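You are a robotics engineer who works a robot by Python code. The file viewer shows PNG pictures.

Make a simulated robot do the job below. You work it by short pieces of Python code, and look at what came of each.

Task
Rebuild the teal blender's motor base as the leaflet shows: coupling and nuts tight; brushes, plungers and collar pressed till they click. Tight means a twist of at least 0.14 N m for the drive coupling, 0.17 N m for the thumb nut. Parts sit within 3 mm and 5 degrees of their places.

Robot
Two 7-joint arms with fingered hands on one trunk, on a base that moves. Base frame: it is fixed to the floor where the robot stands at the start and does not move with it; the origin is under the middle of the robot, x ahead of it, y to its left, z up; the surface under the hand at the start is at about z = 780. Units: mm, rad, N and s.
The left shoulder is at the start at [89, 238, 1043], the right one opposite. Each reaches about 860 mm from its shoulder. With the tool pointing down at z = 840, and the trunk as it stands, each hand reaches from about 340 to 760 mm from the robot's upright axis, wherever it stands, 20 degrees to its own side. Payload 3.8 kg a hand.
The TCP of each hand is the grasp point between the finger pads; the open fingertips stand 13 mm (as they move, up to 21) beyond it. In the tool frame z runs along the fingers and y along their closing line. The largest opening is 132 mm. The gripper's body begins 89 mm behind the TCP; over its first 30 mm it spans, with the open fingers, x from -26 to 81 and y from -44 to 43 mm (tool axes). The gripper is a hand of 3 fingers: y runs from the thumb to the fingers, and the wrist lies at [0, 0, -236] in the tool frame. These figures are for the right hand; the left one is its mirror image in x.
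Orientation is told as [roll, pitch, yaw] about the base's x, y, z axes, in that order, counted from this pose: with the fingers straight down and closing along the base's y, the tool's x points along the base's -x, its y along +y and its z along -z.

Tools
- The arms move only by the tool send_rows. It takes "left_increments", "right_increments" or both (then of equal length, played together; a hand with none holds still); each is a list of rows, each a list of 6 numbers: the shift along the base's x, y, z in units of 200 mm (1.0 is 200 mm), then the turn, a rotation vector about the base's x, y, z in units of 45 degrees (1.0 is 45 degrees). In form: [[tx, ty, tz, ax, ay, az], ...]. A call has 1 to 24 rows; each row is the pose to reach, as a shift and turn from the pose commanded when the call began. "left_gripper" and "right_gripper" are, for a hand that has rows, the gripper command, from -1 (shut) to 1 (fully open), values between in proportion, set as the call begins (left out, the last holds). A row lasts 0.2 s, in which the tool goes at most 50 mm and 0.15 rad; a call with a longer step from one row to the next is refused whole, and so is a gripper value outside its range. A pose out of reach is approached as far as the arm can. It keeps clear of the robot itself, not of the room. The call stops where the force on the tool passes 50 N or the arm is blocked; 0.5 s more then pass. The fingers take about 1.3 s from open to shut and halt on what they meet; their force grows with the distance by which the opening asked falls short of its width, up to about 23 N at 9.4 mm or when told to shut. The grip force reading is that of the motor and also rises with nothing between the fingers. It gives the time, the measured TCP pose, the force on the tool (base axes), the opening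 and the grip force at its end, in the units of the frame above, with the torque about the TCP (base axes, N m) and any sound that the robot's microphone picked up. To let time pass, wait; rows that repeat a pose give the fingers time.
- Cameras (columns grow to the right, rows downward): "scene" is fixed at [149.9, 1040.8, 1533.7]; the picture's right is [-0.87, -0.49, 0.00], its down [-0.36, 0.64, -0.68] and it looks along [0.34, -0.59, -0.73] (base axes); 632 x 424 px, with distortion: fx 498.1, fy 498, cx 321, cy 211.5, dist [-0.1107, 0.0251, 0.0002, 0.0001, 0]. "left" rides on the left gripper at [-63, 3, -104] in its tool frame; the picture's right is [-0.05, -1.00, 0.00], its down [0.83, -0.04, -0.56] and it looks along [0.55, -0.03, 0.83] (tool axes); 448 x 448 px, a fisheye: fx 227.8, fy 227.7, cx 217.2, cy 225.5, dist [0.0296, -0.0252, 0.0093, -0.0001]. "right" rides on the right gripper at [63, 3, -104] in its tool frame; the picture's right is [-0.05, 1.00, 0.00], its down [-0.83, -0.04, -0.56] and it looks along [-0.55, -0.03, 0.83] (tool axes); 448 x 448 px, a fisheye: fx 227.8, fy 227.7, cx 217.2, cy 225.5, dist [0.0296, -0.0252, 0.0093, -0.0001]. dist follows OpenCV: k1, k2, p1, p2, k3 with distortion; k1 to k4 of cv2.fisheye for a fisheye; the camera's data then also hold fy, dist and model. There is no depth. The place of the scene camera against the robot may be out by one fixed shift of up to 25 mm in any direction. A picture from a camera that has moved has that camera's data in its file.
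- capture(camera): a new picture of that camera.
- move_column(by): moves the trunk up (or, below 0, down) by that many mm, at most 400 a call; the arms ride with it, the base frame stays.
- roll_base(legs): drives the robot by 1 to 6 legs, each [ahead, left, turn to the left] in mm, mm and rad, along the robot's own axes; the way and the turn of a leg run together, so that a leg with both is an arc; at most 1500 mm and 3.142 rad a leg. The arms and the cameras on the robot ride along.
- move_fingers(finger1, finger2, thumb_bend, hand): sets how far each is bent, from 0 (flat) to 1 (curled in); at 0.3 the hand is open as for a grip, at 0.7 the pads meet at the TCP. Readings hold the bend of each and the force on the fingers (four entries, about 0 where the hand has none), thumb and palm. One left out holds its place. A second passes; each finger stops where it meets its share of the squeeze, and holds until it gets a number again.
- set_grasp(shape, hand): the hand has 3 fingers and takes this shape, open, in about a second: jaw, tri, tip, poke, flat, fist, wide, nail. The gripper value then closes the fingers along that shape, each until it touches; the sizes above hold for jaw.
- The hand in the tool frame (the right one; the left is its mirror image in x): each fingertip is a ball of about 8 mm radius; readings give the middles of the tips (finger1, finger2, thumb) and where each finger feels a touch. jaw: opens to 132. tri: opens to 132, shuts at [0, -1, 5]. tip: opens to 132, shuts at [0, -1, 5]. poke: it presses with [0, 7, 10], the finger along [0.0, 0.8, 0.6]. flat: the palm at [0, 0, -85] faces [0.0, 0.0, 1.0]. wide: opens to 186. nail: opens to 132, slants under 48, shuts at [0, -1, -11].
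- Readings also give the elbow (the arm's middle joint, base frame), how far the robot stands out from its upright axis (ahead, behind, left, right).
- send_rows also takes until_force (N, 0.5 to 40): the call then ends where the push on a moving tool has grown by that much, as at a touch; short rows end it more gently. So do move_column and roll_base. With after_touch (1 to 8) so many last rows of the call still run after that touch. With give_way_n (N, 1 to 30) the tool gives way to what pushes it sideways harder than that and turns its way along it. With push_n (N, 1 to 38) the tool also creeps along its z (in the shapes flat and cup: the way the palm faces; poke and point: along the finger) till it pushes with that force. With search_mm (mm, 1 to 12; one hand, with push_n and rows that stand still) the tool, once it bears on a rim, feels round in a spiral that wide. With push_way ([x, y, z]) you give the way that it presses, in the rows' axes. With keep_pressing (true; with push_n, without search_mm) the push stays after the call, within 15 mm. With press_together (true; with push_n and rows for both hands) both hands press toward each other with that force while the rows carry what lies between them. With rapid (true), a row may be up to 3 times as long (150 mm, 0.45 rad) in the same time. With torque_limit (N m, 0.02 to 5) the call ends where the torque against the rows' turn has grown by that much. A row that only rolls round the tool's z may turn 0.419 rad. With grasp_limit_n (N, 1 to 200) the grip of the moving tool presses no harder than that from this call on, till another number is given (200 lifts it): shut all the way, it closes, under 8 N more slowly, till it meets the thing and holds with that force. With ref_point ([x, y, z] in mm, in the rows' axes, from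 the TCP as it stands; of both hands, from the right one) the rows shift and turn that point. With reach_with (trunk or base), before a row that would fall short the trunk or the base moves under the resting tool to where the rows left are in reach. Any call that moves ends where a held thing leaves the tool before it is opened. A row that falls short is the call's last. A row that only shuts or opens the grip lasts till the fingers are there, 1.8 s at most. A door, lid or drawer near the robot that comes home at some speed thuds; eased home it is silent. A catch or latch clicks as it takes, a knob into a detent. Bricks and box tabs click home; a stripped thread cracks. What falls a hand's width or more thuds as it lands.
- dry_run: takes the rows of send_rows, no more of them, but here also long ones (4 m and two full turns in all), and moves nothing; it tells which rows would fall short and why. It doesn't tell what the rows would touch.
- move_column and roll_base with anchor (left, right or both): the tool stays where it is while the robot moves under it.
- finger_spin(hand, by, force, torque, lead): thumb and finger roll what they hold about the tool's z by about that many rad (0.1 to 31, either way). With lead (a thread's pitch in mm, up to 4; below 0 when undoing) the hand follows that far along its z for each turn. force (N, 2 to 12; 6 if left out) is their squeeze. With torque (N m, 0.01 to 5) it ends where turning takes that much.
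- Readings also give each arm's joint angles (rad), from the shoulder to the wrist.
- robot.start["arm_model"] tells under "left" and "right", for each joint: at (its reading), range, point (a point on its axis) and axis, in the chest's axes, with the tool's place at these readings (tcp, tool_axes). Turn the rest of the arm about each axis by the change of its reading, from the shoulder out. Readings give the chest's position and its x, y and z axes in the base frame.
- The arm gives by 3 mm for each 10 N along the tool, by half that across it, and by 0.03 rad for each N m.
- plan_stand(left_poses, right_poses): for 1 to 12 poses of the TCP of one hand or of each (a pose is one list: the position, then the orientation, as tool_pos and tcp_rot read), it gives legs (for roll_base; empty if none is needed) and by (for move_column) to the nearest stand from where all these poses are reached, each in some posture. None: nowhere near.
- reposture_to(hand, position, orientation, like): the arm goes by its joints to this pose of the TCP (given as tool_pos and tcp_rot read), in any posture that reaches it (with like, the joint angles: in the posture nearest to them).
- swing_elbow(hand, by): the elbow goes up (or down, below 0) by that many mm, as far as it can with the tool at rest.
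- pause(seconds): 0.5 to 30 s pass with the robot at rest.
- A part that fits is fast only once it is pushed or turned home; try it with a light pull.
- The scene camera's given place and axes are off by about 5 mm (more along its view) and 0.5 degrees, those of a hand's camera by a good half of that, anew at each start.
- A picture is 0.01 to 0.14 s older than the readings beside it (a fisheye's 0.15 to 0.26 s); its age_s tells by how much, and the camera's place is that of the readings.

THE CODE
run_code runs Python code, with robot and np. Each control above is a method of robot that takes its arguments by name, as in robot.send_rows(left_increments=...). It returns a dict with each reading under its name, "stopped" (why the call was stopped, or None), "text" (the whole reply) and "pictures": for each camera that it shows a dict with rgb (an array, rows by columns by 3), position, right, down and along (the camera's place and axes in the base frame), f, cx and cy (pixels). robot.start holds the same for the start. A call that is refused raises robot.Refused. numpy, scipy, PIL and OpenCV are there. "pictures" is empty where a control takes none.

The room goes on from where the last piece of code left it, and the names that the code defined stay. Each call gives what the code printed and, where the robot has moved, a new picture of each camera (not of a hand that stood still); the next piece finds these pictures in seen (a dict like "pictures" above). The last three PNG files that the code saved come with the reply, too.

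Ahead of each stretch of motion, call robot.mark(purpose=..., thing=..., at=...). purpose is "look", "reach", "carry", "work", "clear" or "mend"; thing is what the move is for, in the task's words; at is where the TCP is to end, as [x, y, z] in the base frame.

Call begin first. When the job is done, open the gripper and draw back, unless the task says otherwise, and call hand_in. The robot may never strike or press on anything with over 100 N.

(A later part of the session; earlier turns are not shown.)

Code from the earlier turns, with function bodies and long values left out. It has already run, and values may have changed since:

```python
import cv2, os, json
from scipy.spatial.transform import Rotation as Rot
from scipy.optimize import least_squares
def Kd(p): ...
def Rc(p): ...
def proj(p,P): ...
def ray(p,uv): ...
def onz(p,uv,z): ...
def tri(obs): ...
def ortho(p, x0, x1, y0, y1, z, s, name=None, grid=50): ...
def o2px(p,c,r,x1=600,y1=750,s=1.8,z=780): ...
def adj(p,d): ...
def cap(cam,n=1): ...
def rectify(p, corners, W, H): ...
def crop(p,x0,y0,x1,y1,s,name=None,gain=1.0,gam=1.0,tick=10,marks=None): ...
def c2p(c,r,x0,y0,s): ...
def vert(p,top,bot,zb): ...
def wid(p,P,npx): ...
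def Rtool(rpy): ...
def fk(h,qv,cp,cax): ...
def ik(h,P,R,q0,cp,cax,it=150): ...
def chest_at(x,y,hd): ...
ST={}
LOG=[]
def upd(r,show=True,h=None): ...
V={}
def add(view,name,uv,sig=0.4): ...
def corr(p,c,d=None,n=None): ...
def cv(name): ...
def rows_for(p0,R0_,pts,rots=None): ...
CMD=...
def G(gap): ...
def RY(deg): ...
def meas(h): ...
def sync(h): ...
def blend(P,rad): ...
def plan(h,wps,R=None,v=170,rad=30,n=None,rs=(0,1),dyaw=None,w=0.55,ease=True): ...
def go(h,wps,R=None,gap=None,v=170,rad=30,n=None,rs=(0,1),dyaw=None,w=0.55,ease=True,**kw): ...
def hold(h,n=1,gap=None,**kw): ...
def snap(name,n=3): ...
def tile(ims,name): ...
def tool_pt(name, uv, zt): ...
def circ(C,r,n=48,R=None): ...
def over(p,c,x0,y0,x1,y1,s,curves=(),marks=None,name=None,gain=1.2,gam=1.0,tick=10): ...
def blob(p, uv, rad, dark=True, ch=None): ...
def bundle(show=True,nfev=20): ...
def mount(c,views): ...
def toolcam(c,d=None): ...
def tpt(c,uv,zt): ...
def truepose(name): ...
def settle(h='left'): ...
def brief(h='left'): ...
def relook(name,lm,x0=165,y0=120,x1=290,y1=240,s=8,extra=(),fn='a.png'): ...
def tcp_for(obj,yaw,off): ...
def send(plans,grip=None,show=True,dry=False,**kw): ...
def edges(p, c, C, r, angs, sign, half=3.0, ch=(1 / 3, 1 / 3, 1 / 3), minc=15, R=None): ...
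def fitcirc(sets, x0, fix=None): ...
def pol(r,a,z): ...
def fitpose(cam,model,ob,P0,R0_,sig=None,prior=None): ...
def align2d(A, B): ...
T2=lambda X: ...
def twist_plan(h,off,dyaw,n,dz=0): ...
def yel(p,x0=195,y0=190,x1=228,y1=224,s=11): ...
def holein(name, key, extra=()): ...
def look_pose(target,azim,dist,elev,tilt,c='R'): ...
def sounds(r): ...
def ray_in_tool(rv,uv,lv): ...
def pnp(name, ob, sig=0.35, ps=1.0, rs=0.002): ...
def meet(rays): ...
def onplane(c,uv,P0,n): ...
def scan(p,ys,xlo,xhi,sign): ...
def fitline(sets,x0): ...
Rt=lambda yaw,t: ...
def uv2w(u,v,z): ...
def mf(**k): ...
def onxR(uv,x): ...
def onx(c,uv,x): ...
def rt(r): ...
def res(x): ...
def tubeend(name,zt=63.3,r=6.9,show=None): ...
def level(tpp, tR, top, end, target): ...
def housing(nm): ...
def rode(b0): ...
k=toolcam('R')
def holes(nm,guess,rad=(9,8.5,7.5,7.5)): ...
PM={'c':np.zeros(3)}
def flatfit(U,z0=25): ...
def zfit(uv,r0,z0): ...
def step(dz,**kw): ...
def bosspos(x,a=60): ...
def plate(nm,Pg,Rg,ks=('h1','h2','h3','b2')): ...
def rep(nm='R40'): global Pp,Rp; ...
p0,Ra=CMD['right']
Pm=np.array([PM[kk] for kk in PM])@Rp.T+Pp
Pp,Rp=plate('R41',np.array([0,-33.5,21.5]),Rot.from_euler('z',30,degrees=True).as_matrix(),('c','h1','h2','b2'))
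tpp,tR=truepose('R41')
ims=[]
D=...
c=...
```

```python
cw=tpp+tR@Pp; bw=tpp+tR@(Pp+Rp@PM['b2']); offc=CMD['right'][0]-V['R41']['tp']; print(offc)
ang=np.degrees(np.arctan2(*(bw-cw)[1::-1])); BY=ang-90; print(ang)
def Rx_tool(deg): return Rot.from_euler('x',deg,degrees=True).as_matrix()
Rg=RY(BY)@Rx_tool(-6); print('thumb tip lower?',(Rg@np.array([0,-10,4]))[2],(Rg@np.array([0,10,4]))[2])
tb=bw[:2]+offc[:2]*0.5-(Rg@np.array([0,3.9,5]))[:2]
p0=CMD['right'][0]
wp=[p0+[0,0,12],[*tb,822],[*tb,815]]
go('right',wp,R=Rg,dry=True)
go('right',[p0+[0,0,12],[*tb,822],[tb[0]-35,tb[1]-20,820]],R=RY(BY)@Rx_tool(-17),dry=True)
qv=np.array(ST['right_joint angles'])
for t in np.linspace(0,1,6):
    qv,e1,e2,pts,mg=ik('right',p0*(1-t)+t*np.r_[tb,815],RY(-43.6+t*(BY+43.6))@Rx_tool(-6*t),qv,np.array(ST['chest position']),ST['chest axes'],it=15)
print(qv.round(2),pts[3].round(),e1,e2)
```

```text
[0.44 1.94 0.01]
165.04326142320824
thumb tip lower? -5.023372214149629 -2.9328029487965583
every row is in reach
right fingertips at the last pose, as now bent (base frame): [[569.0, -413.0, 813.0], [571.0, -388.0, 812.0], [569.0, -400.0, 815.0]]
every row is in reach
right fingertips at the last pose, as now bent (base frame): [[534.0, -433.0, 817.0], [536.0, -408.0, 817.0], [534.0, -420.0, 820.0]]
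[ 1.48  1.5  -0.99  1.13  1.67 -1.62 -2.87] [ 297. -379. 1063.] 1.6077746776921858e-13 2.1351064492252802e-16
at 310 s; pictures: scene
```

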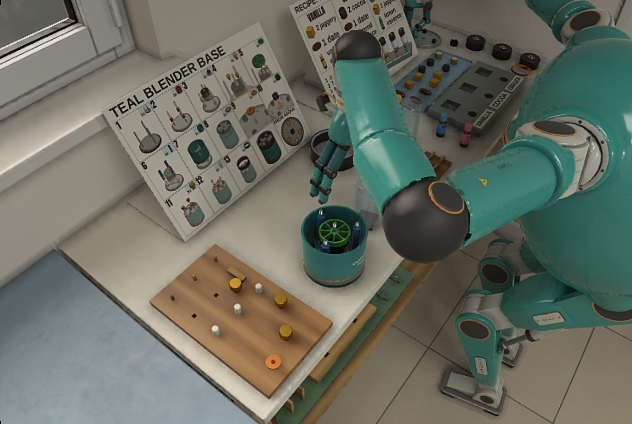

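```python
robot.mark(purpose='mend',thing='top plate: raise its near edge onto the coupling to get a grip',at=[*tb,799])
go('right',wp,R=Rg,gap=9,rad=8,w=0.62,rs=(0.05,0.97),show=False); brief('right'); print(ST['right_elbow'],ST['stands out'],ST['right_joint angles'])
settle(); snap('R42',5); print(ST['right_fingertips'],V['R42']['tp'])
Rn=CMD['right'][1]; Pg=Rn.T@(np.r_[cw[:2]+offc[:2]*0.5,786]-CMD['right'][0]); Rgp=Rx_tool(6)@Rot.from_euler('z',30,degrees=True).as_matrix()
Pp,Rp=plate('R42',Pg,Rgp,('c','h1','h2','b2'))
Pm=np.array([PM[kk] for kk in PM])@Rp.T+Pp
over(V['R42'],k,60,100,360,300,4,marks=Pm,name='a.png',gain=1.8);
```

```text
right [570.6, -401.2, 814.1] cmd [ 571.2  -399.64  815.  ] F [-0.4, -0.3, -0.4] gap 10.0 ff [0.1, 0.0, 0.0, 0.0, 0.0, 0.0] stop None t 315.3
[296.0, -380.7, 1062.0] [593.0, 280.0, 602.0, 625.0] [1.447, 1.489, -0.944, 1.133, 1.639, -1.635, -2.869]
[[12.2, 13.2, 5.1], [-12.0, 12.2, 4.6], [-0.3, -13.1, 4.8]] [ 570.6 -401.1  813.9]
R42 centre [  0.09 -39.59  24.8 ] [ 4.96 -5.02 29.18] res 0.29 boss foot [ 0.45  1.11 29.66]
at 316 s; pictures: scene, right, a.png
```

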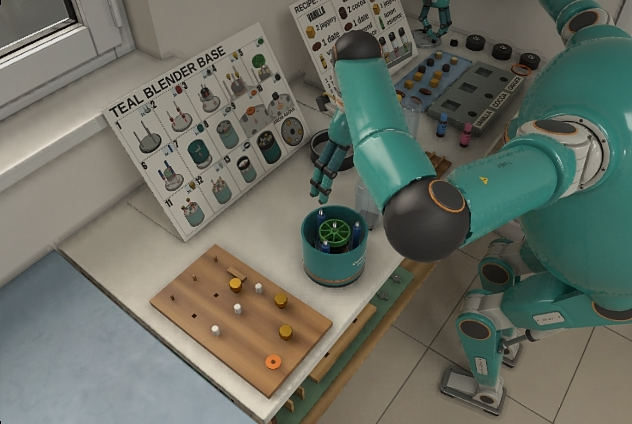

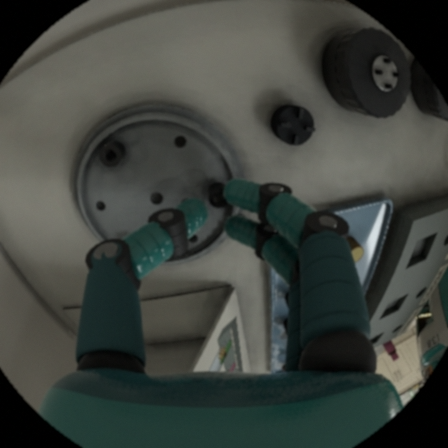

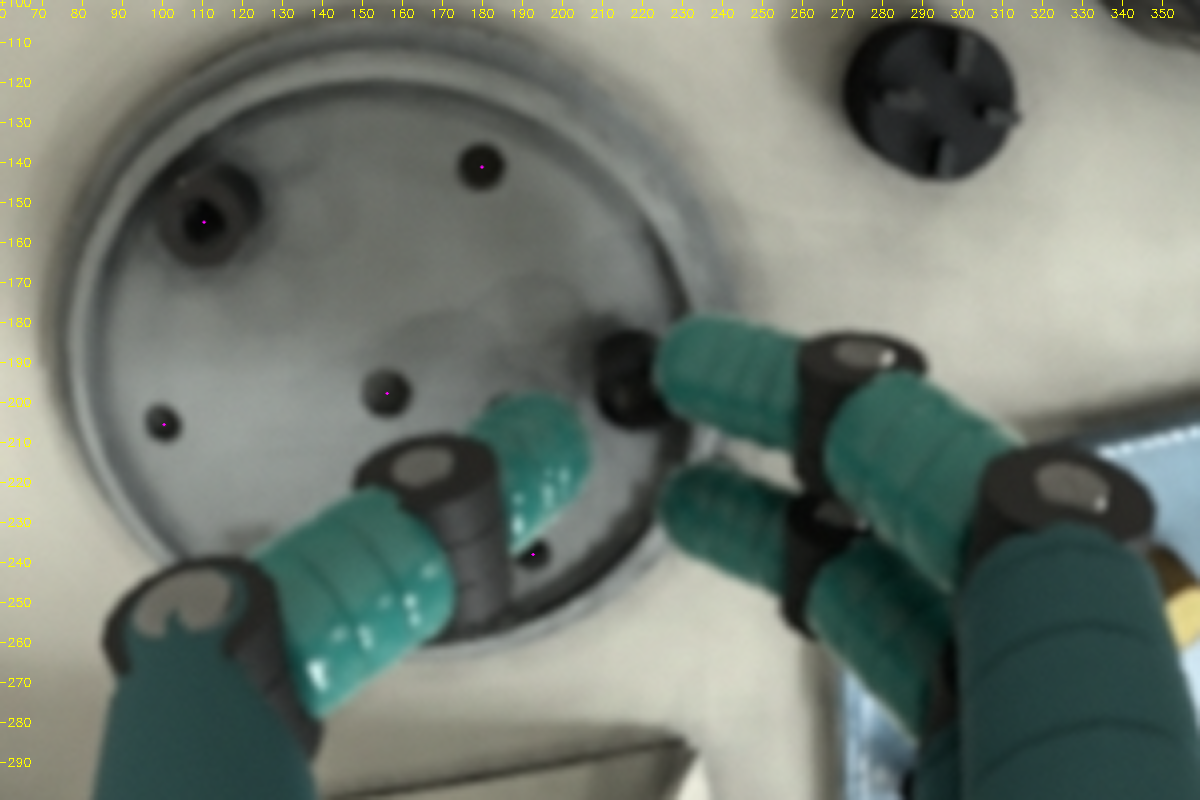

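```python
p0,Ra=CMD['right']; dt=Ra@np.array([0.45,-2.4,15.9]); print(dt)
go('right',[p0+[dt[0],dt[1],-3],p0+dt+[0,0,-1]],v=20,rad=1,gap=6,until_force=4,show=False); brief('right'); print(ST['right_fingertips'],ST.get('right_touch'))
Pp=Pp-np.array([0.45,-2.4,15.9])
r=hold('right',7,push_n=10,push_way=[0,0,-1],show=False); print(r.get('right_mean force')); rep()
```

```text
[  0.58  -0.62 -16.06]
  right [571.0, -401.9, 801.0] cmd [ 571.79 -400.26  801.  ] F [0.1, -0.9, 1.2] gap 6.5 ff [1.4, 0.3, 0.0, 0.0, 0.2, 0.0] stop stopped in row 6 (right hand): the force on the tool changed by as much as was asked; the commanded pose now lies on the row's line, as far along as the tool got t 317.8
[[11.8, 10.7, 5.3], [-12.4, 10.4, 4.9], [0.4, -11.8, 4.0]] [[8.1, 9.2, 8.4], [-9.3, 8.8, 8.9], None]
[-0.27, -0.79, 8.45]
  right [571.8, -401.2, 800.8] cmd [ 571.79 -400.26  800.8 ] F [-0.4, -1.0, 11.5] gap 5.7 ff [3.6, 3.4, 0.1, 0.0, 5.5, 0.0] stop None t 319.3
  tips [[11.8, 10.7, 5.3], [-12.4, 10.4, 4.9], [0.4, -11.2, 4.1]] touch [[9.8, 11.3, 9.5], [-12.4, 11.3, 12.1], [-2.6, -12.3, 14.2]] gf 0.1
R40 centre [  0.1  -36.97  10.69] [ 4.45 -4.67 29.35] res 0.0 boss foot [ 0.36  3.78 15.1 ]
at 319 s; pictures: scene, right
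```

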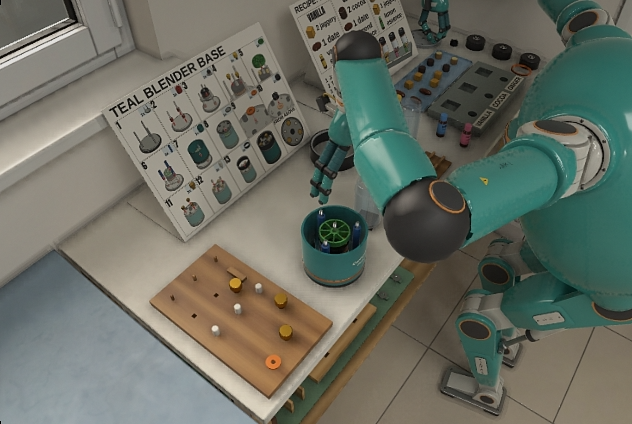

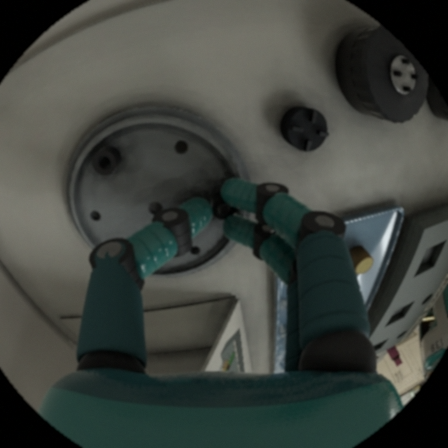

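```python
r=hold('right',5,gap=0,grasp_limit_n=8,push_n=6,push_way=[0,0,-1],show=False); print(r.get('right_mean force')); rep()
```

```text
[-0.44, -0.82, 6.64]
  right [571.8, -401.2, 800.4] cmd [ 571.79 -400.26  800.4 ] F [0.0, -0.8, 5.5] gap 1.8 ff [5.3, 4.1, 0.0, 0.0, 9.4, 0.0] stop None t 320.5
  tips [[11.7, 9.0, 5.7], [-11.7, 8.5, 5.1], [0.8, -8.6, 3.9]] touch [[6.1, 7.0, 6.3], [-6.1, 5.7, 6.1], [-0.1, -4.6, 7.2]] gf 7.7
R40 centre [  0.1  -37.04  10.5 ] [ 4.4  -4.84 29.34] res 0.0 boss foot [ 0.36  3.71 14.95]
at 321 s; pictures: scene, right
```

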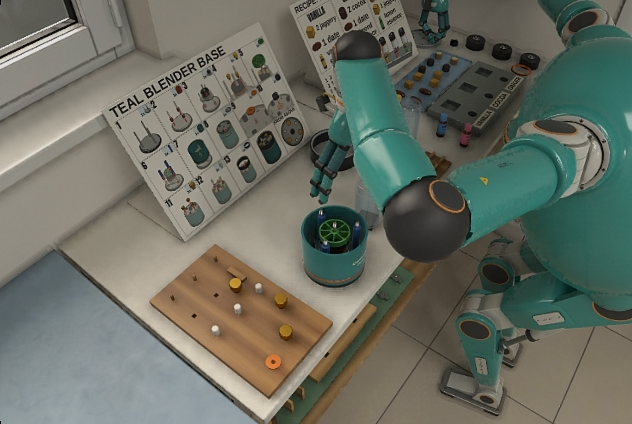

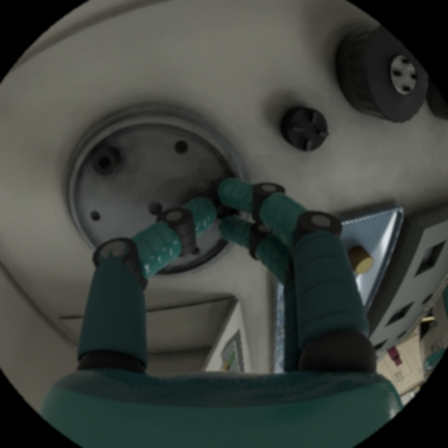

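```python
dirb=np.array([np.cos(np.radians(BY+90)),np.sin(np.radians(BY+90)),0])
def tiltplan(g,n,piv,extra=(0,0,0)):
    p0,Ra=CMD['right']; ax=np.cross(dirb,[0,0,1]); u=np.arange(1,n+1)/n
    P=np.array([piv+Rot.from_rotvec(ax*np.radians(g*t)).apply(p0-piv)+np.array(extra)*t for t in u])
    return P,u[:,None]*ax*np.radians(g)
p0,Ra=CMD['right']; piv=p0+Ra@Pp-59*dirb; piv[2]=781; print(piv)
P,RV=tiltplan(3,5,piv,(0,0,2.5)); print(P[-1]-p0)
P=np.r_[P,P[-1:],P[-1:],P[-1:]]; RV=np.r_[RV,RV[-1:],RV[-1:],RV[-1:]]
r=send({'right':(P,RV)},show=False); print(r.get('right_mean force'),r['right_moment']); rep()
```

```text
[ 663.29 -424.81  781.  ]
[ 1.11 -0.3   7.43]
[-0.28, 0.27, 0.31] [-0.01, 0.0, 0.03]
  right [572.6, -400.8, 804.0] cmd [ 572.89 -400.55  807.83] F [-0.1, 0.2, -0.2] gap 0.3 ff [4.0, 4.2, 0.0, 0.1, 2.0, 0.0] stop None t 322.2
  tips [[12.3, 7.3, 4.9], [-12.8, 4.7, 4.0], [-0.2, -4.9, 2.2]] touch [[7.5, 4.4, 13.6], [-7.5, 3.7, 11.3], [-2.4, -1.2, 6.7]] gf 6.3
R40 centre [ -0.44 -36.74  12.82] [ 7.03 -6.66 28.82] res 0.01 boss foot [-0.03  3.7  19.52]
at 322 s; pictures: scene, right
```

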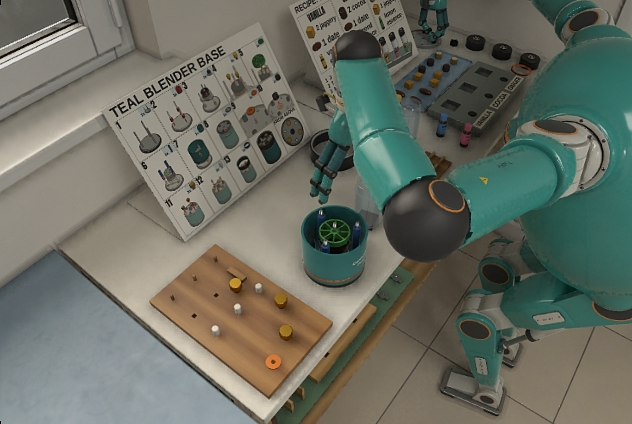

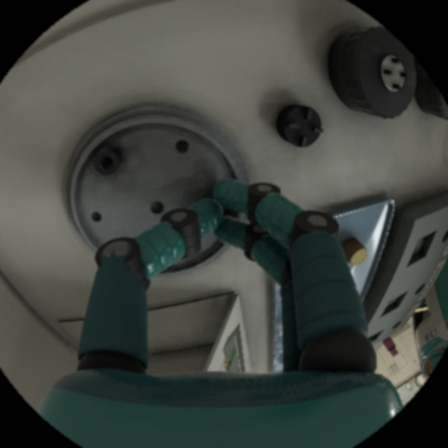

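```python
p0,Ra=CMD['right']; dd=np.array([508.6-606,-430.7+410,0]); dd/=np.linalg.norm(dd)
P=np.array([p0+dd*t for t in (2,4,6,8,8,8,8)])
r=send({'right':(P,np.zeros((7,3)))},show=False); print(r.get('right_mean force'),r['right_moment']); rep()
print([ (L['time_s'],L.get('right_mean force')) for L in LOG[-40:] if 'right_mean force' in L][-3:])
ims=[]
for nm,box in [('L51',(150,165,280,260)),('L52',(150,165,290,260))]:
    ims.append(crop(V[nm],*box,6,gain=1.6))
tile(ims,'a.png')
```

```text
[-0.11, 0.07, -0.1] [0.03, 0.0, 0.02]
  right [564.5, -403.4, 804.9] cmd [ 565.07 -402.22  807.83] F [0.0, 1.1, -0.1] gap 0.1 ff [3.1, 2.9, 0.1, 0.1, 2.1, 0.0] stop None t 323.7
  tips [[11.8, 5.4, 5.5], [-12.8, 4.7, 4.0], [-0.2, -4.9, 2.2]] touch [[6.8, 4.0, 11.8], [-6.6, 3.9, 11.0], [-1.5, -0.9, 7.0]] gf 6.0
R40 centre [ -3.43 -37.06  15.22] [ -2.06 -32.6   21.73] res 0.47 boss foot [ 0.12  2.55 25.19]
[(320.5, [-0.44, -0.82, 6.64]), (322.2, [-0.28, 0.27, 0.31]), (323.7, [-0.11, 0.07, -0.1])]
at 324 s; pictures: scene, right, a.png
```

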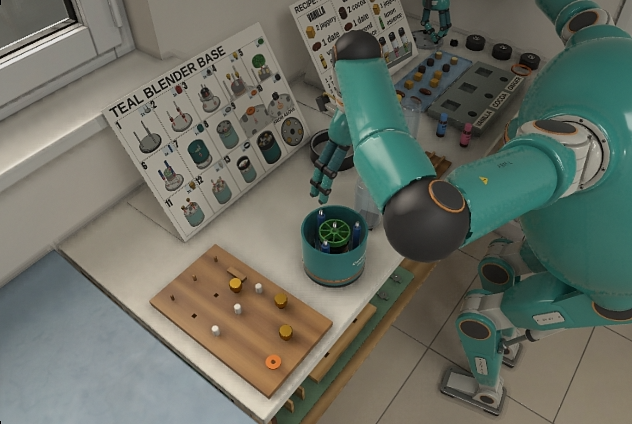

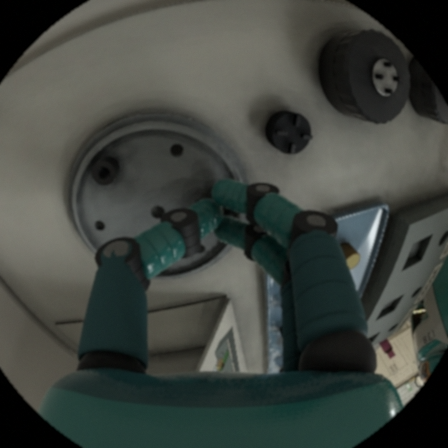

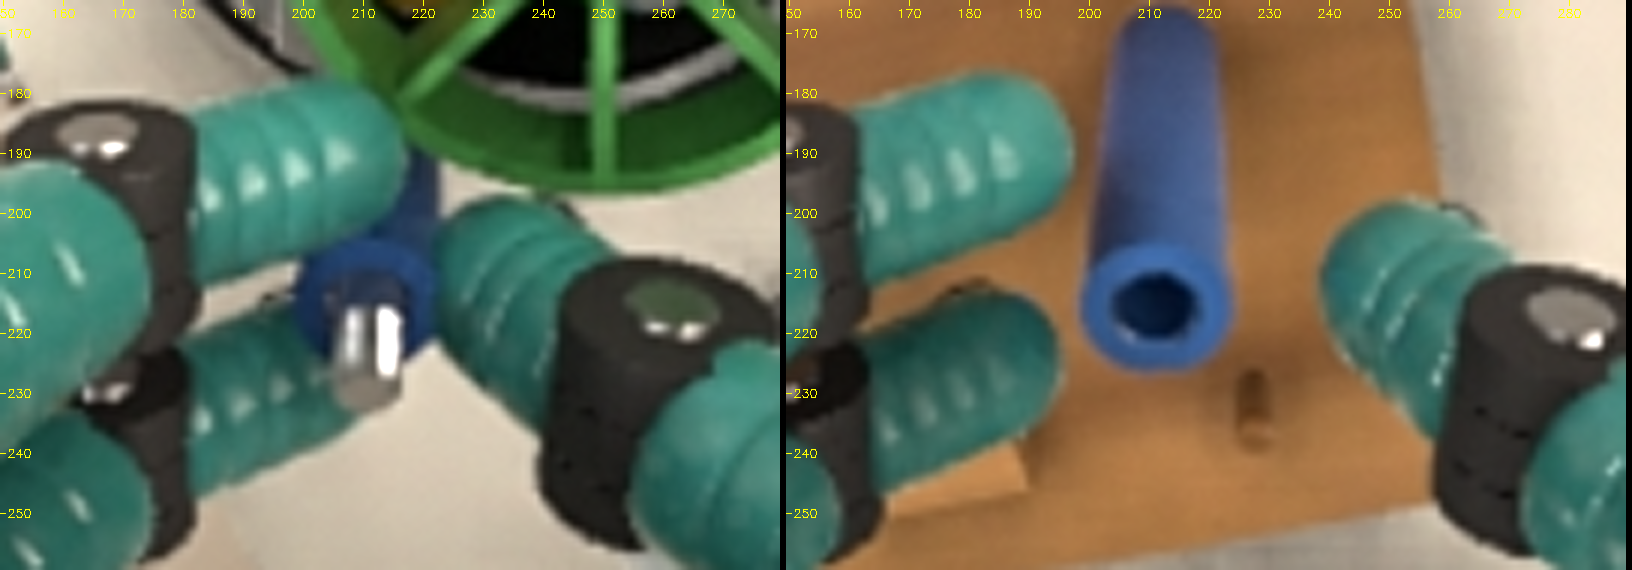

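```python
tile([crop(V[nm],40,150,400,390,2,tick=20,gain=1.5) for nm in ('R0','R12')],'a.png')
tile([crop(V[nm],40,150,400,390,2,tick=20,gain=1.5) for nm in ('R30','R36')],'b.png')
print('R36 thumb',onx('R',[[83,222.5],[73,262]],9).round(1),'finger',onx('R',[[356,204],[377,232]],21).round(1),V['R36']['tips'])
print('R42 thumb',onx('R',[[165,216.5],[105,250]],9).round(1),'finger',onx('R',[[275,188],[327.5,221]],21).round(1),V['R42']['tips'])
```

```text
R36 thumb [[  9.  -71.  -16.6]
 [  9.  -59.2 -48. ]] finger [[ 21.   62.9 -30.2]
 [ 21.   60.7 -51.3]] [[ 11.6  69.8   4.7]
 [-12.   70.    5.3]
 [ -0.3 -71.6   3.6]]
R42 thumb [[  9.  -24.  -15. ]
 [  9.  -46.2 -40.1]] finger [[ 21.   28.9 -13.4]
 [ 21.   42.8 -42.7]] [[ 12.2  13.2   5.1]
 [-12.   12.2   4.6]
 [ -0.3 -13.1   4.8]]
at 324 s; pictures: a.png, b.png
```

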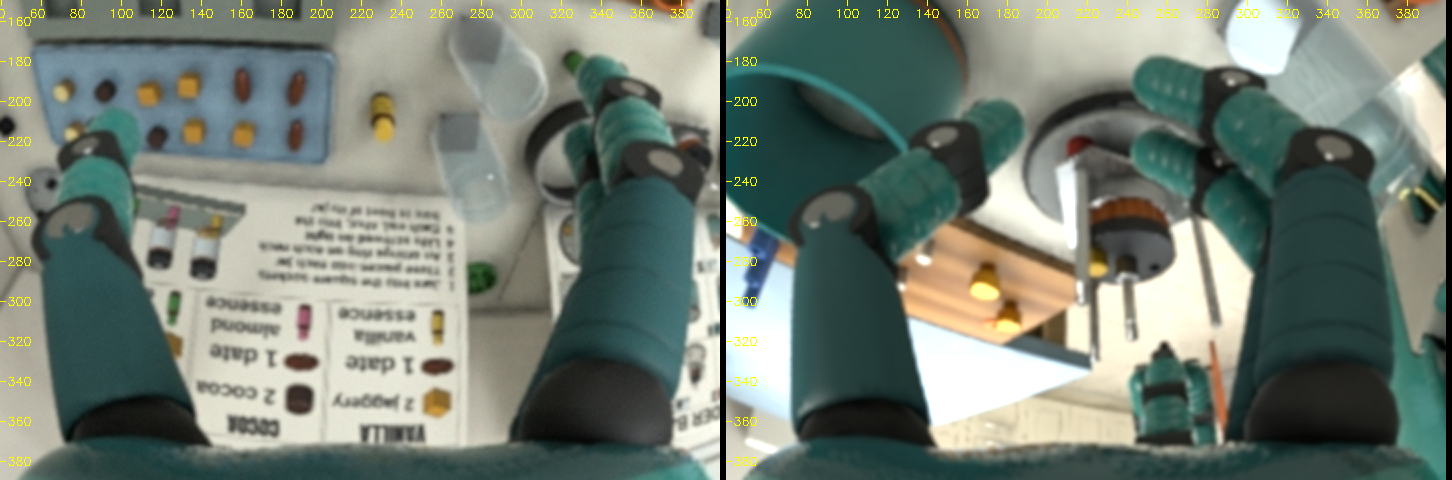

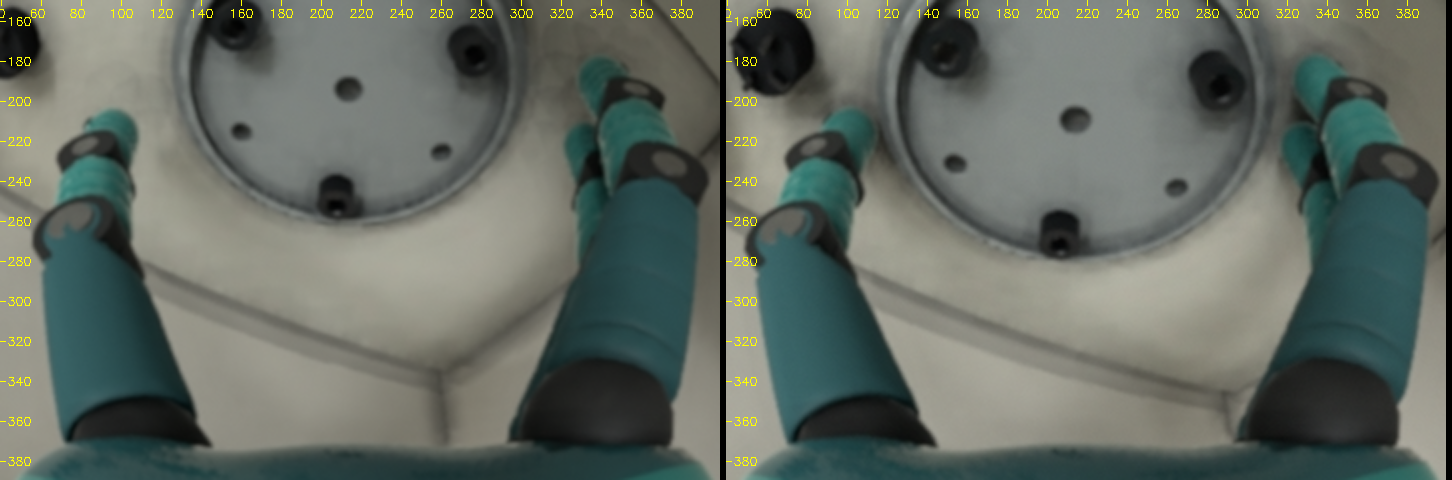

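```python
p0,Ra=CMD['right']
Pp,Rp=plate('R40',np.array([-3.5,-36.5,13]),Rx_tool(9)@Rot.from_euler('z',25,degrees=True).as_matrix(),('h1','h2','b2'))
cw=p0+Ra@Pp; print(cw)
robot.mark(purpose='mend',thing='top plate: grip its edge with upright fingertips',at=[cw[0],cw[1],795])
go('right',[p0+[0,0,14]],n=3,gap=8,show=False)
go('right',[[cw[0],cw[1],826],[cw[0],cw[1],820]],R=RY(-48),gap=132,rad=4,w=0.62,show=False); brief('right')
for b in (0.25,):
    mf(finger1=b,finger2=b,thumb_bend=b)
settle(); snap('R43',5); print(ST['right_fingertips'],V['R43']['tp'])
crop(V['R43'],40,90,400,330,3,name='a.png',gain=1.7,tick=20);
```

```text
R40 centre [ -3.87 -36.96  13.33] [ 8.25 -5.5  24.  ] res 0.0 boss foot [ 0.04  3.23 20.37]
[ 599.32 -407.37  788.88]
  right [599.3, -408.6, 817.5] cmd [ 599.32 -407.37  820.  ] F [0.4, 0.2, -0.4] gap 131.6 ff [0.0, 0.0, 0.1, 0.0, 0.0, 0.0] stop None t 329.6
{'finger1': 0.25, 'finger2': 0.25, 'thumb_bend': 0.25} [[12.2, 79.5, 3.3], [-12.0, 78.7, 2.8], [0.0, -79.8, 0.7]] [0.25, 0.25, 0.24] [0.0, 0.1, 0.1, 0.1, 0.0, 0.1] None
[[12.2, 79.5, 3.3], [-12.0, 78.7, 2.8], [0.4, -80.9, 1.1]] [ 599.5 -408.4  817.6]
at 331 s; pictures: scene, right, a.png
```

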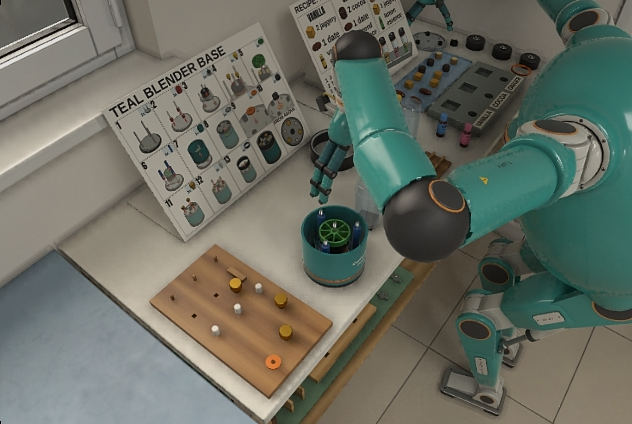

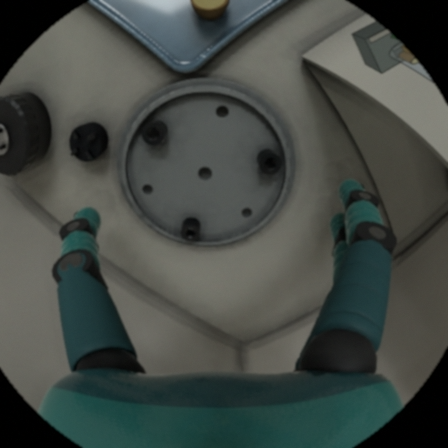

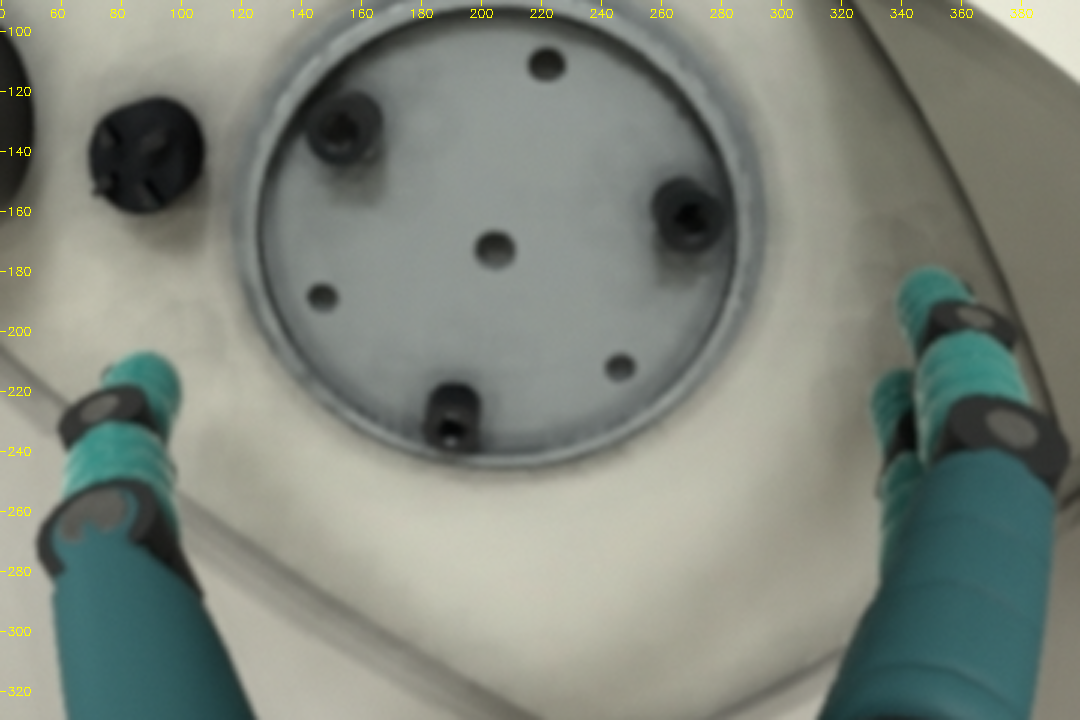

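```python
Pp,Rp=plate('R43',np.r_[tpt('R',[[204.5,172.5]],32)[0]],Rot.from_euler('z',16,degrees=True).as_matrix(),('c','h1','h2','h3','b2'))
tpp,tR=truepose('R43'); print(tpp+tR@Pp); c=cv('R43'); print('coupling',onz(c,[[84,143]],793.5),'tray',onz(c,[[186,73]],789))
mf(finger1=0.43,finger2=0.43,thumb_bend=0.2)
settle(); print(ST['right_fingertips'])
```

```text
R43 centre [13.29 -6.48 31.12] [ 0.46 -1.83 18.25] res 0.22 boss foot [21.63 33.65 32.05]
[ 585.44 -402.45  787.63]
coupling [[ 508.07 -431.06  793.5 ]] tray [[ 538.27 -359.84  789.  ]]
{'finger1': 0.43, 'finger2': 0.43, 'thumb_bend': 0.2} [[11.9, 73.2, 5.3], [-12.0, 76.7, 3.8], [0.9, -85.0, -1.2]] [0.3, 0.27, 0.2] [0.0, 0.1, 0.0, 0.1, 0.0, 0.1] None
[[12.0, 70.2, 5.1], [-12.0, 76.7, 3.8], [0.9, -85.0, -1.2]]
at 333 s; pictures: scene, right
```

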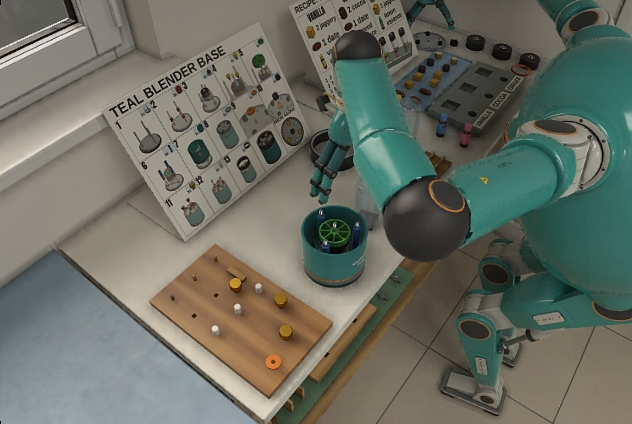

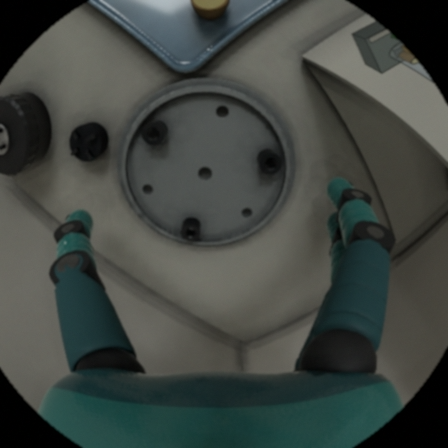

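```python
mf(finger1=0.43,finger2=0.43)
settle(); print(ST['right_fingertips'],ST['right_bend']); snap('R44',4)
crop(V['R44'],40,150,400,390,3,name='a.png',gain=1.7,tick=20);
```

```text
{'finger1': 0.43, 'finger2': 0.43} [[12.9, 62.2, 5.3], [-11.3, 68.0, 6.4], [0.9, -85.0, -1.2]] [0.37, 0.33, 0.27] [0.0, 0.0, 0.1, 0.1, 0.0, 0.0] None
[[12.1, 58.4, 4.8], [-12.0, 64.5, 6.7], [0.9, -85.0, -1.2]] [0.39, 0.35, 0.28]
at 334 s; pictures: scene, right, a.png
```

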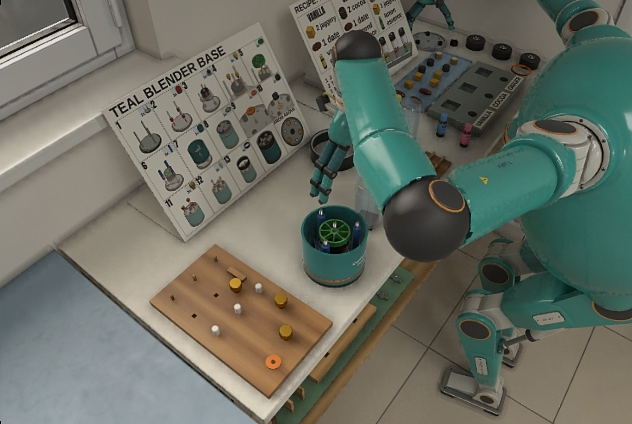

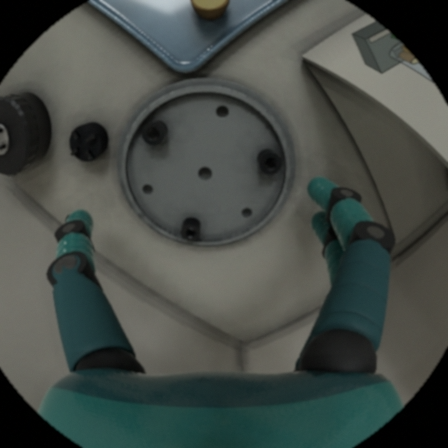

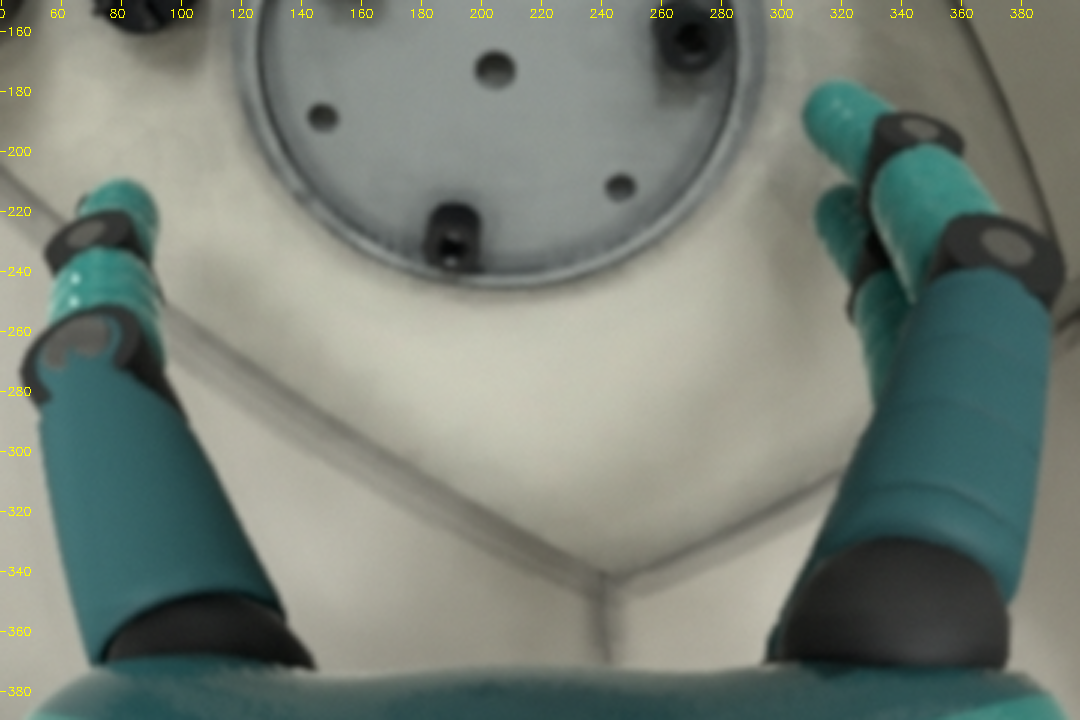

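```python
p0,Ra=CMD['right']; cw=p0+Ra@Pp
Rg=RY(-48)@Rx_tool(-3.2); tq=cw[:2]-(Rg@np.array([0,-14.8,9]))[:2]
go('right',[[*tq,815],[*tq,812]],R=Rg,n=7,rad=2,grasp_limit_n=20,show=False); brief('right')
settle(); print(ST['right_fingertips'],ST['right_bend']); snap('R45',4)
Rn=CMD['right'][1]; Pp,Rp=plate('R45',Rn.T@(cw-CMD['right'][0]),Rx_tool(3.2)@Rp,('c','h1','h2','h3','b2'))
crop(V['R45'],40,90,400,330,3,name='a.png',gain=1.7,tick=20);
```

```text
right [596.5, -392.3, 809.8] cmd [ 596.22 -392.27  812.  ] F [-0.7, -0.4, 0.1] gap 124.1 ff [0.0, 0.0, 0.0, 0.0, 0.0, 0.0] stop None t 336.1
[[12.0, 53.1, 5.1], [-11.8, 53.3, 4.8], [0.9, -85.0, -1.2]] [0.43, 0.43, 0.3]
R45 centre [  0.57 -15.55  22.2 ] [ 3.34 -2.54 18.09] res 0.28 boss foot [ 8.95 24.47 25.17]
at 337 s; pictures: scene, right, a.png
```

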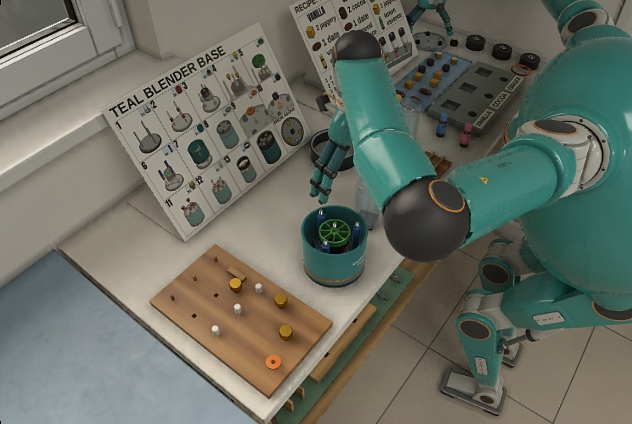

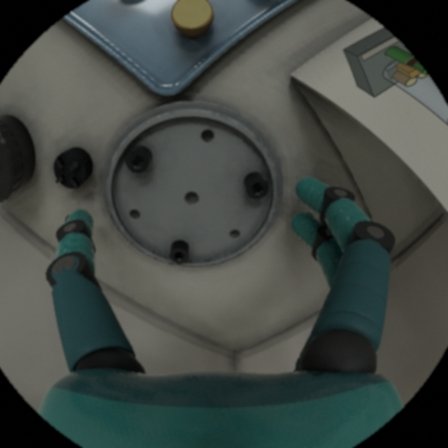

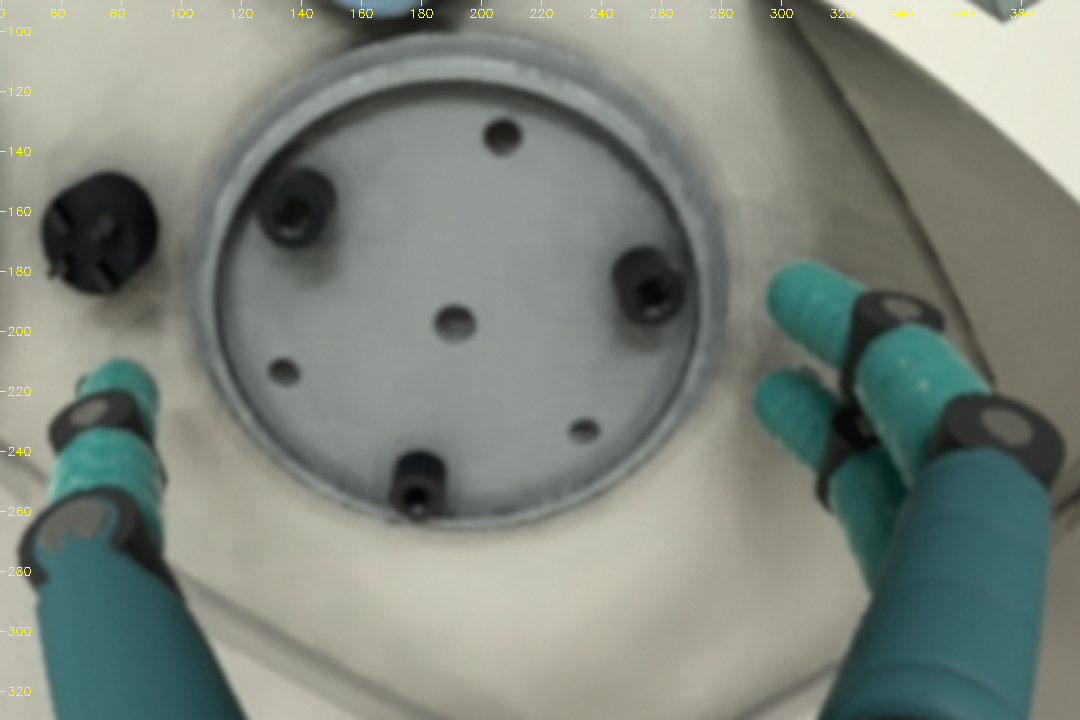

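```python
def rep(nm='R46',ks=('c','h1','h2','h3','b2')):
    global Pp,Rp
    brief('right'); print('  tips',ST['right_fingertips'],'touch',ST.get('right_touch'),'gf',ST['right_grip_force'],'M',ST['right_moment']); snap(nm,3); Pp,Rp=plate(nm,Pp,Rp,ks)
p0,Ra=CMD['right']; dt=Ra@np.array([0.5,-1.2,0]); dt[2]=0
go('right',[p0+dt+[0,0,-10],p0+dt+[0,0,-22]],v=22,rad=1,until_force=2,show=False); Pp=Pp+np.array([-0.5,2.2,-17]); rep()
r=hold('right',7,push_n=12,push_way=[0,0,-1],show=False); print(r.get('right_mean force')); rep()
```

```text
right [593.7, -393.3, 791.6] cmd [ 595.   -392.7   791.59] F [-0.6, -0.2, 2.3] gap 122.6 ff [0.0, 0.0, 0.1, 0.1, 2.7, 0.0] stop stopped in row 7 (right hand): the force on the tool changed by as much as was asked; the commanded pose now lies on the row's line, as far along as the tool got t 338.6
  tips [[12.0, 53.1, 5.1], [-11.8, 53.3, 4.8], [0.4, -83.7, -0.5]] touch [None, None, [0.1, -84.6, 7.6]] gf 1.2 M [-0.19, 0.2, 0.0]
R46 centre [  0.12 -12.13   4.99] [ 2.74 -2.58 18.3 ] res 0.34 boss foot [ 8.36 27.95  7.6 ]
[-1.52, 0.01, 9.38]
  right [596.0, -394.2, 790.8] cmd [ 595.  -392.7  790.8] F [-0.8, 0.9, 11.1] gap 127.5 ff [5.8, 1.3, 0.0, 0.0, 4.7, 0.0] stop None t 340.5
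  tips [[12.0, 53.1, 5.1], [-11.8, 51.6, 4.7], [-0.3, -88.1, -1.8]] touch [[10.3, 54.8, 14.1], [-12.1, 52.0, 12.5], [0.1, -88.7, 4.1]] gf 6.5 M [-0.01, 0.03, 0.04]
R46 centre [ -0.14 -14.35   2.97] [ 3.98 -2.61 18.33] res 0.27 boss foot [ 8.06 25.68  6.37]
at 340 s; pictures: scene, right
```

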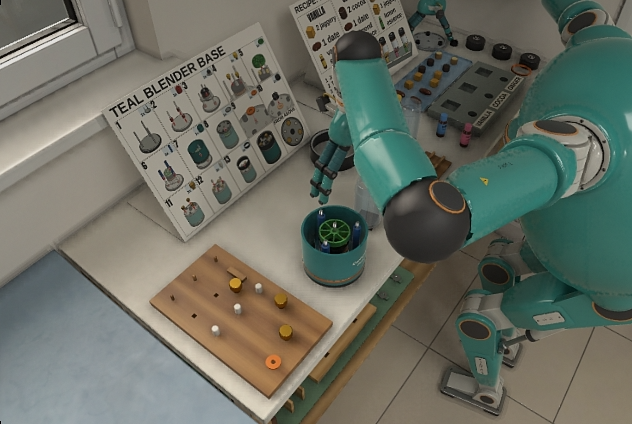

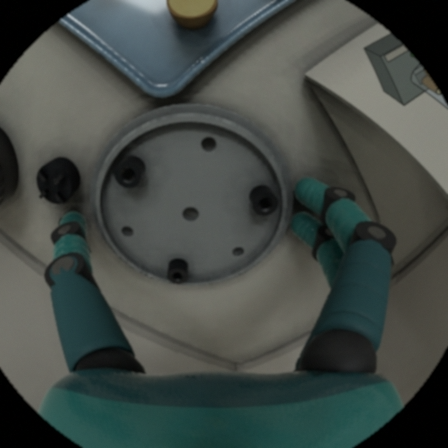

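```python
mf(thumb_bend=0.36); rep()
settle(); print(ST['right_mean force']); rep()
```

```text
{'thumb_bend': 0.36} [[11.9, 49.0, 5.3], [-12.4, 52.8, 5.5], [-0.4, -85.9, -1.8]] [0.45, 0.43, 0.31] [0.5, 7.3, 0.0, 0.1, 4.3, 0.0] None
  right [593.6, -395.0, 789.8] cmd [ 595.  -392.7  790.8] F [-3.2, -1.3, 11.9] gap 120.8 ff [0.5, 7.3, 0.0, 0.1, 4.3, 0.0] stop None t 341.5
  tips [[11.9, 49.0, 5.3], [-12.4, 52.8, 5.5], [-0.4, -85.9, -1.8]] touch [[10.8, 49.2, 11.4], [-11.5, 55.7, 13.8], [0.0, -87.2, 4.6]] gf 6.1 M [-0.04, -0.08, 0.02]
R46 centre [ -0.04 -14.29   3.34] [ 3.55 -1.85 18.16] res 0.28 boss foot [ 8.32 25.74  6.2 ]
[-3.16, -1.07, 12.71]
  right [593.4, -395.3, 789.9] cmd [ 595.  -392.7  790.8] F [-3.0, -2.4, 12.8] gap 123.0 ff [5.4, 3.2, 0.1, 0.1, 3.8, 0.1] stop None t 342.0
  tips [[12.2, 51.4, 4.7], [-12.4, 52.8, 5.5], [-0.4, -85.9, -1.8]] touch [[10.5, 53.9, 13.6], [-11.5, 56.1, 14.1], [0.6, -86.2, 4.5]] gf 5.7 M [0.12, -0.1, 0.01]
R46 centre [ -0.38 -15.46   3.7 ] [ 3.37 -2.66 17.89] res 0.34 boss foot [ 8.13 24.53  6.73]
at 342 s; pictures: scene, right
```

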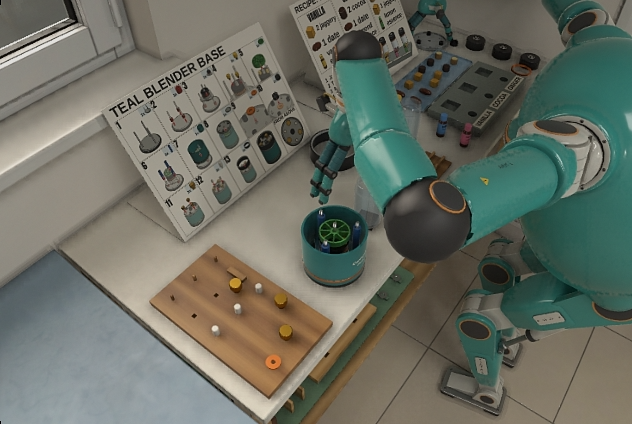

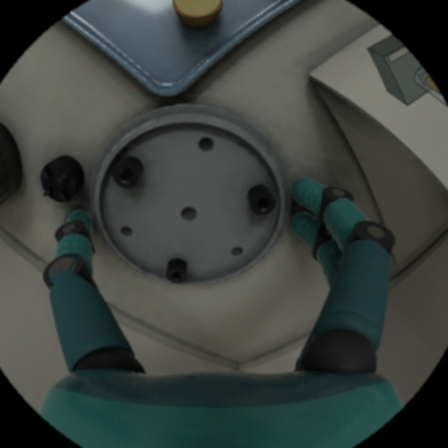

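```python
p0,Ra=CMD['right']; ax=Ra[:,0]
n=7; u=np.minimum(np.arange(1,n+1)/3,1)
r=send({'right':(np.repeat(p0[None],n,0),u[:,None]*ax*np.radians(-0.8))},show=False,push_n=4.5,push_way=[0,0,-1]); print(r.get('right_mean force')); rep()
mf(finger1=0.5,finger2=0.5); rep()
```

```text
[-1.42, -1.65, 5.19]
  right [594.2, -395.2, 791.6] cmd [ 595.  -392.7  791.6] F [-1.9, -1.9, 2.3] gap 120.7 ff [0.1, 0.0, 0.0, 0.1, 2.2, 0.1] stop stopped in row 5 (right hand): the held thing left the tool; the commanded pose is now the measured one t 343.5
  tips [[12.2, 51.4, 4.7], [-12.4, 52.8, 5.5], [0.1, -83.1, -0.7]] touch [None, None, [-0.5, -81.5, 7.0]] gf 1.0 M [-0.08, 0.12, 0.02]
R46 centre [ -0.38 -15.1    4.61] [ 3.1  -2.12 17.81] res 0.23 boss foot [ 8.22 24.89  7.29]
{'finger1': 0.5, 'finger2': 0.5} [[12.2, 35.8, 5.3], [-12.8, 35.8, 5.2], [0.3, -82.6, -3.1]] [0.53, 0.53, 0.37] [5.6, 5.7, 0.0, 0.1, 5.5, 0.1] None
  right [595.0, -392.5, 794.3] cmd [ 595.  -392.7  791.6] F [0.7, 2.1, 8.5] gap 103.8 ff [5.6, 5.7, 0.0, 0.1, 5.5, 0.1] stop None t 344.7
  tips [[12.2, 35.8, 5.3], [-12.8, 35.8, 5.2], [0.3, -82.6, -3.1]] touch [[9.1, 35.8, 13.2], [-9.1, 36.1, 13.4], [-0.7, -76.9, 2.3]] gf 8.1 M [0.04, -0.02, -0.03]
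R46 centre [  6.9  -14.25  -7.94] [ 3.32  2.54 19.09] res 8.75 boss foot [14.75 25.97 -6.8 ]
at 345 s; pictures: scene, right
```

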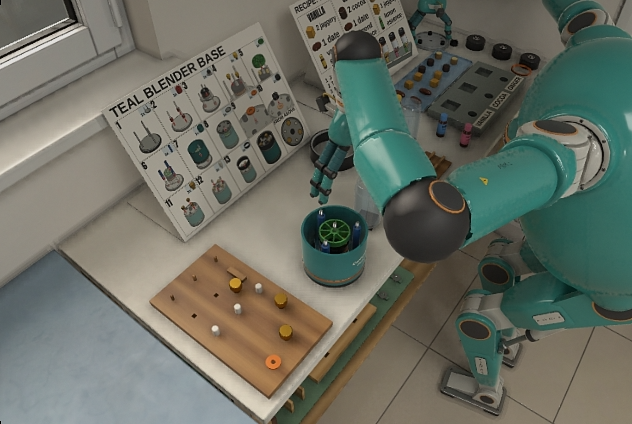

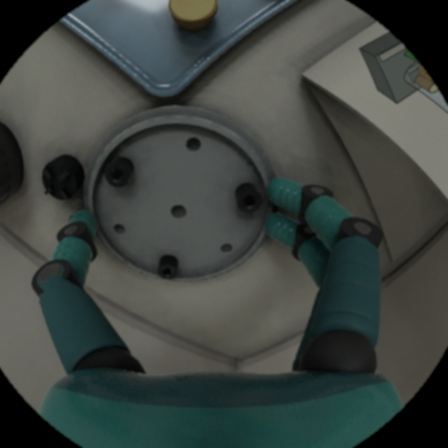

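```python
Pp,Rp=plate('R46',np.r_[tpt('R',[[178.8,211.5]],7)[0]],Rx_tool(3.5)@Rot.from_euler('z',18,degrees=True).as_matrix(),('c','h1','h2','h3','b2'))
tpp,tR=truepose('R46'); cw=tpp+tR@Pp; print(cw,'coupling',onz(cv('R46'),[[58,179]],793.5))
p0,Ra=CMD['right']; cwc=p0+Ra@Pp
robot.mark(purpose='mend',thing='top plate: swing it clear of the card',at=[598,-438,792])
n=9; u=(1-np.cos(np.pi*np.arange(1,n+1)/n))/2; mv=np.array([598-cw[0],-438-cw[1],0])
P=np.array([cwc+mv*t+Rot.from_euler('z',-34*t,degrees=True).apply(p0-cwc) for t in u])
r=send({'right':(P,u[:,None]*np.array([0,0,np.radians(-34)]))},show=False); settle(); rep()
tpp,tR=truepose('R46'); cw=tpp+tR@Pp; print(cw)
```

```text
R46 centre [ -0.65 -22.12   7.25] [ 3.7  -2.05 17.88] res 0.29 boss foot [ 7.89 17.86 10.27]
[ 579.56 -407.25  787.23] coupling [[ 508.15 -428.59  793.5 ]]
  right [618.2, -437.0, 795.7] cmd [ 619.14 -434.8   791.6 ] F [0.2, 0.4, 9.5] gap 103.1 ff [6.9, 7.4, 0.0, 0.0, 6.0, 0.0] stop None t 347.3
  tips [[12.3, 34.7, 5.2], [-11.9, 35.3, 5.2], [0.3, -82.6, -3.1]] touch [[8.9, 34.9, 14.1], [-8.8, 34.9, 13.1], [0.1, -77.4, 0.9]] gf 10.5 M [0.04, -0.08, 0.0]
R46 centre [ -0.9  -23.48   7.88] [ 4.14 -3.26 17.85] res 0.17 boss foot [ 7.59 16.45 11.6 ]
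[ 596.1  -440.3   786.66]
at 347 s; pictures: scene, right
```

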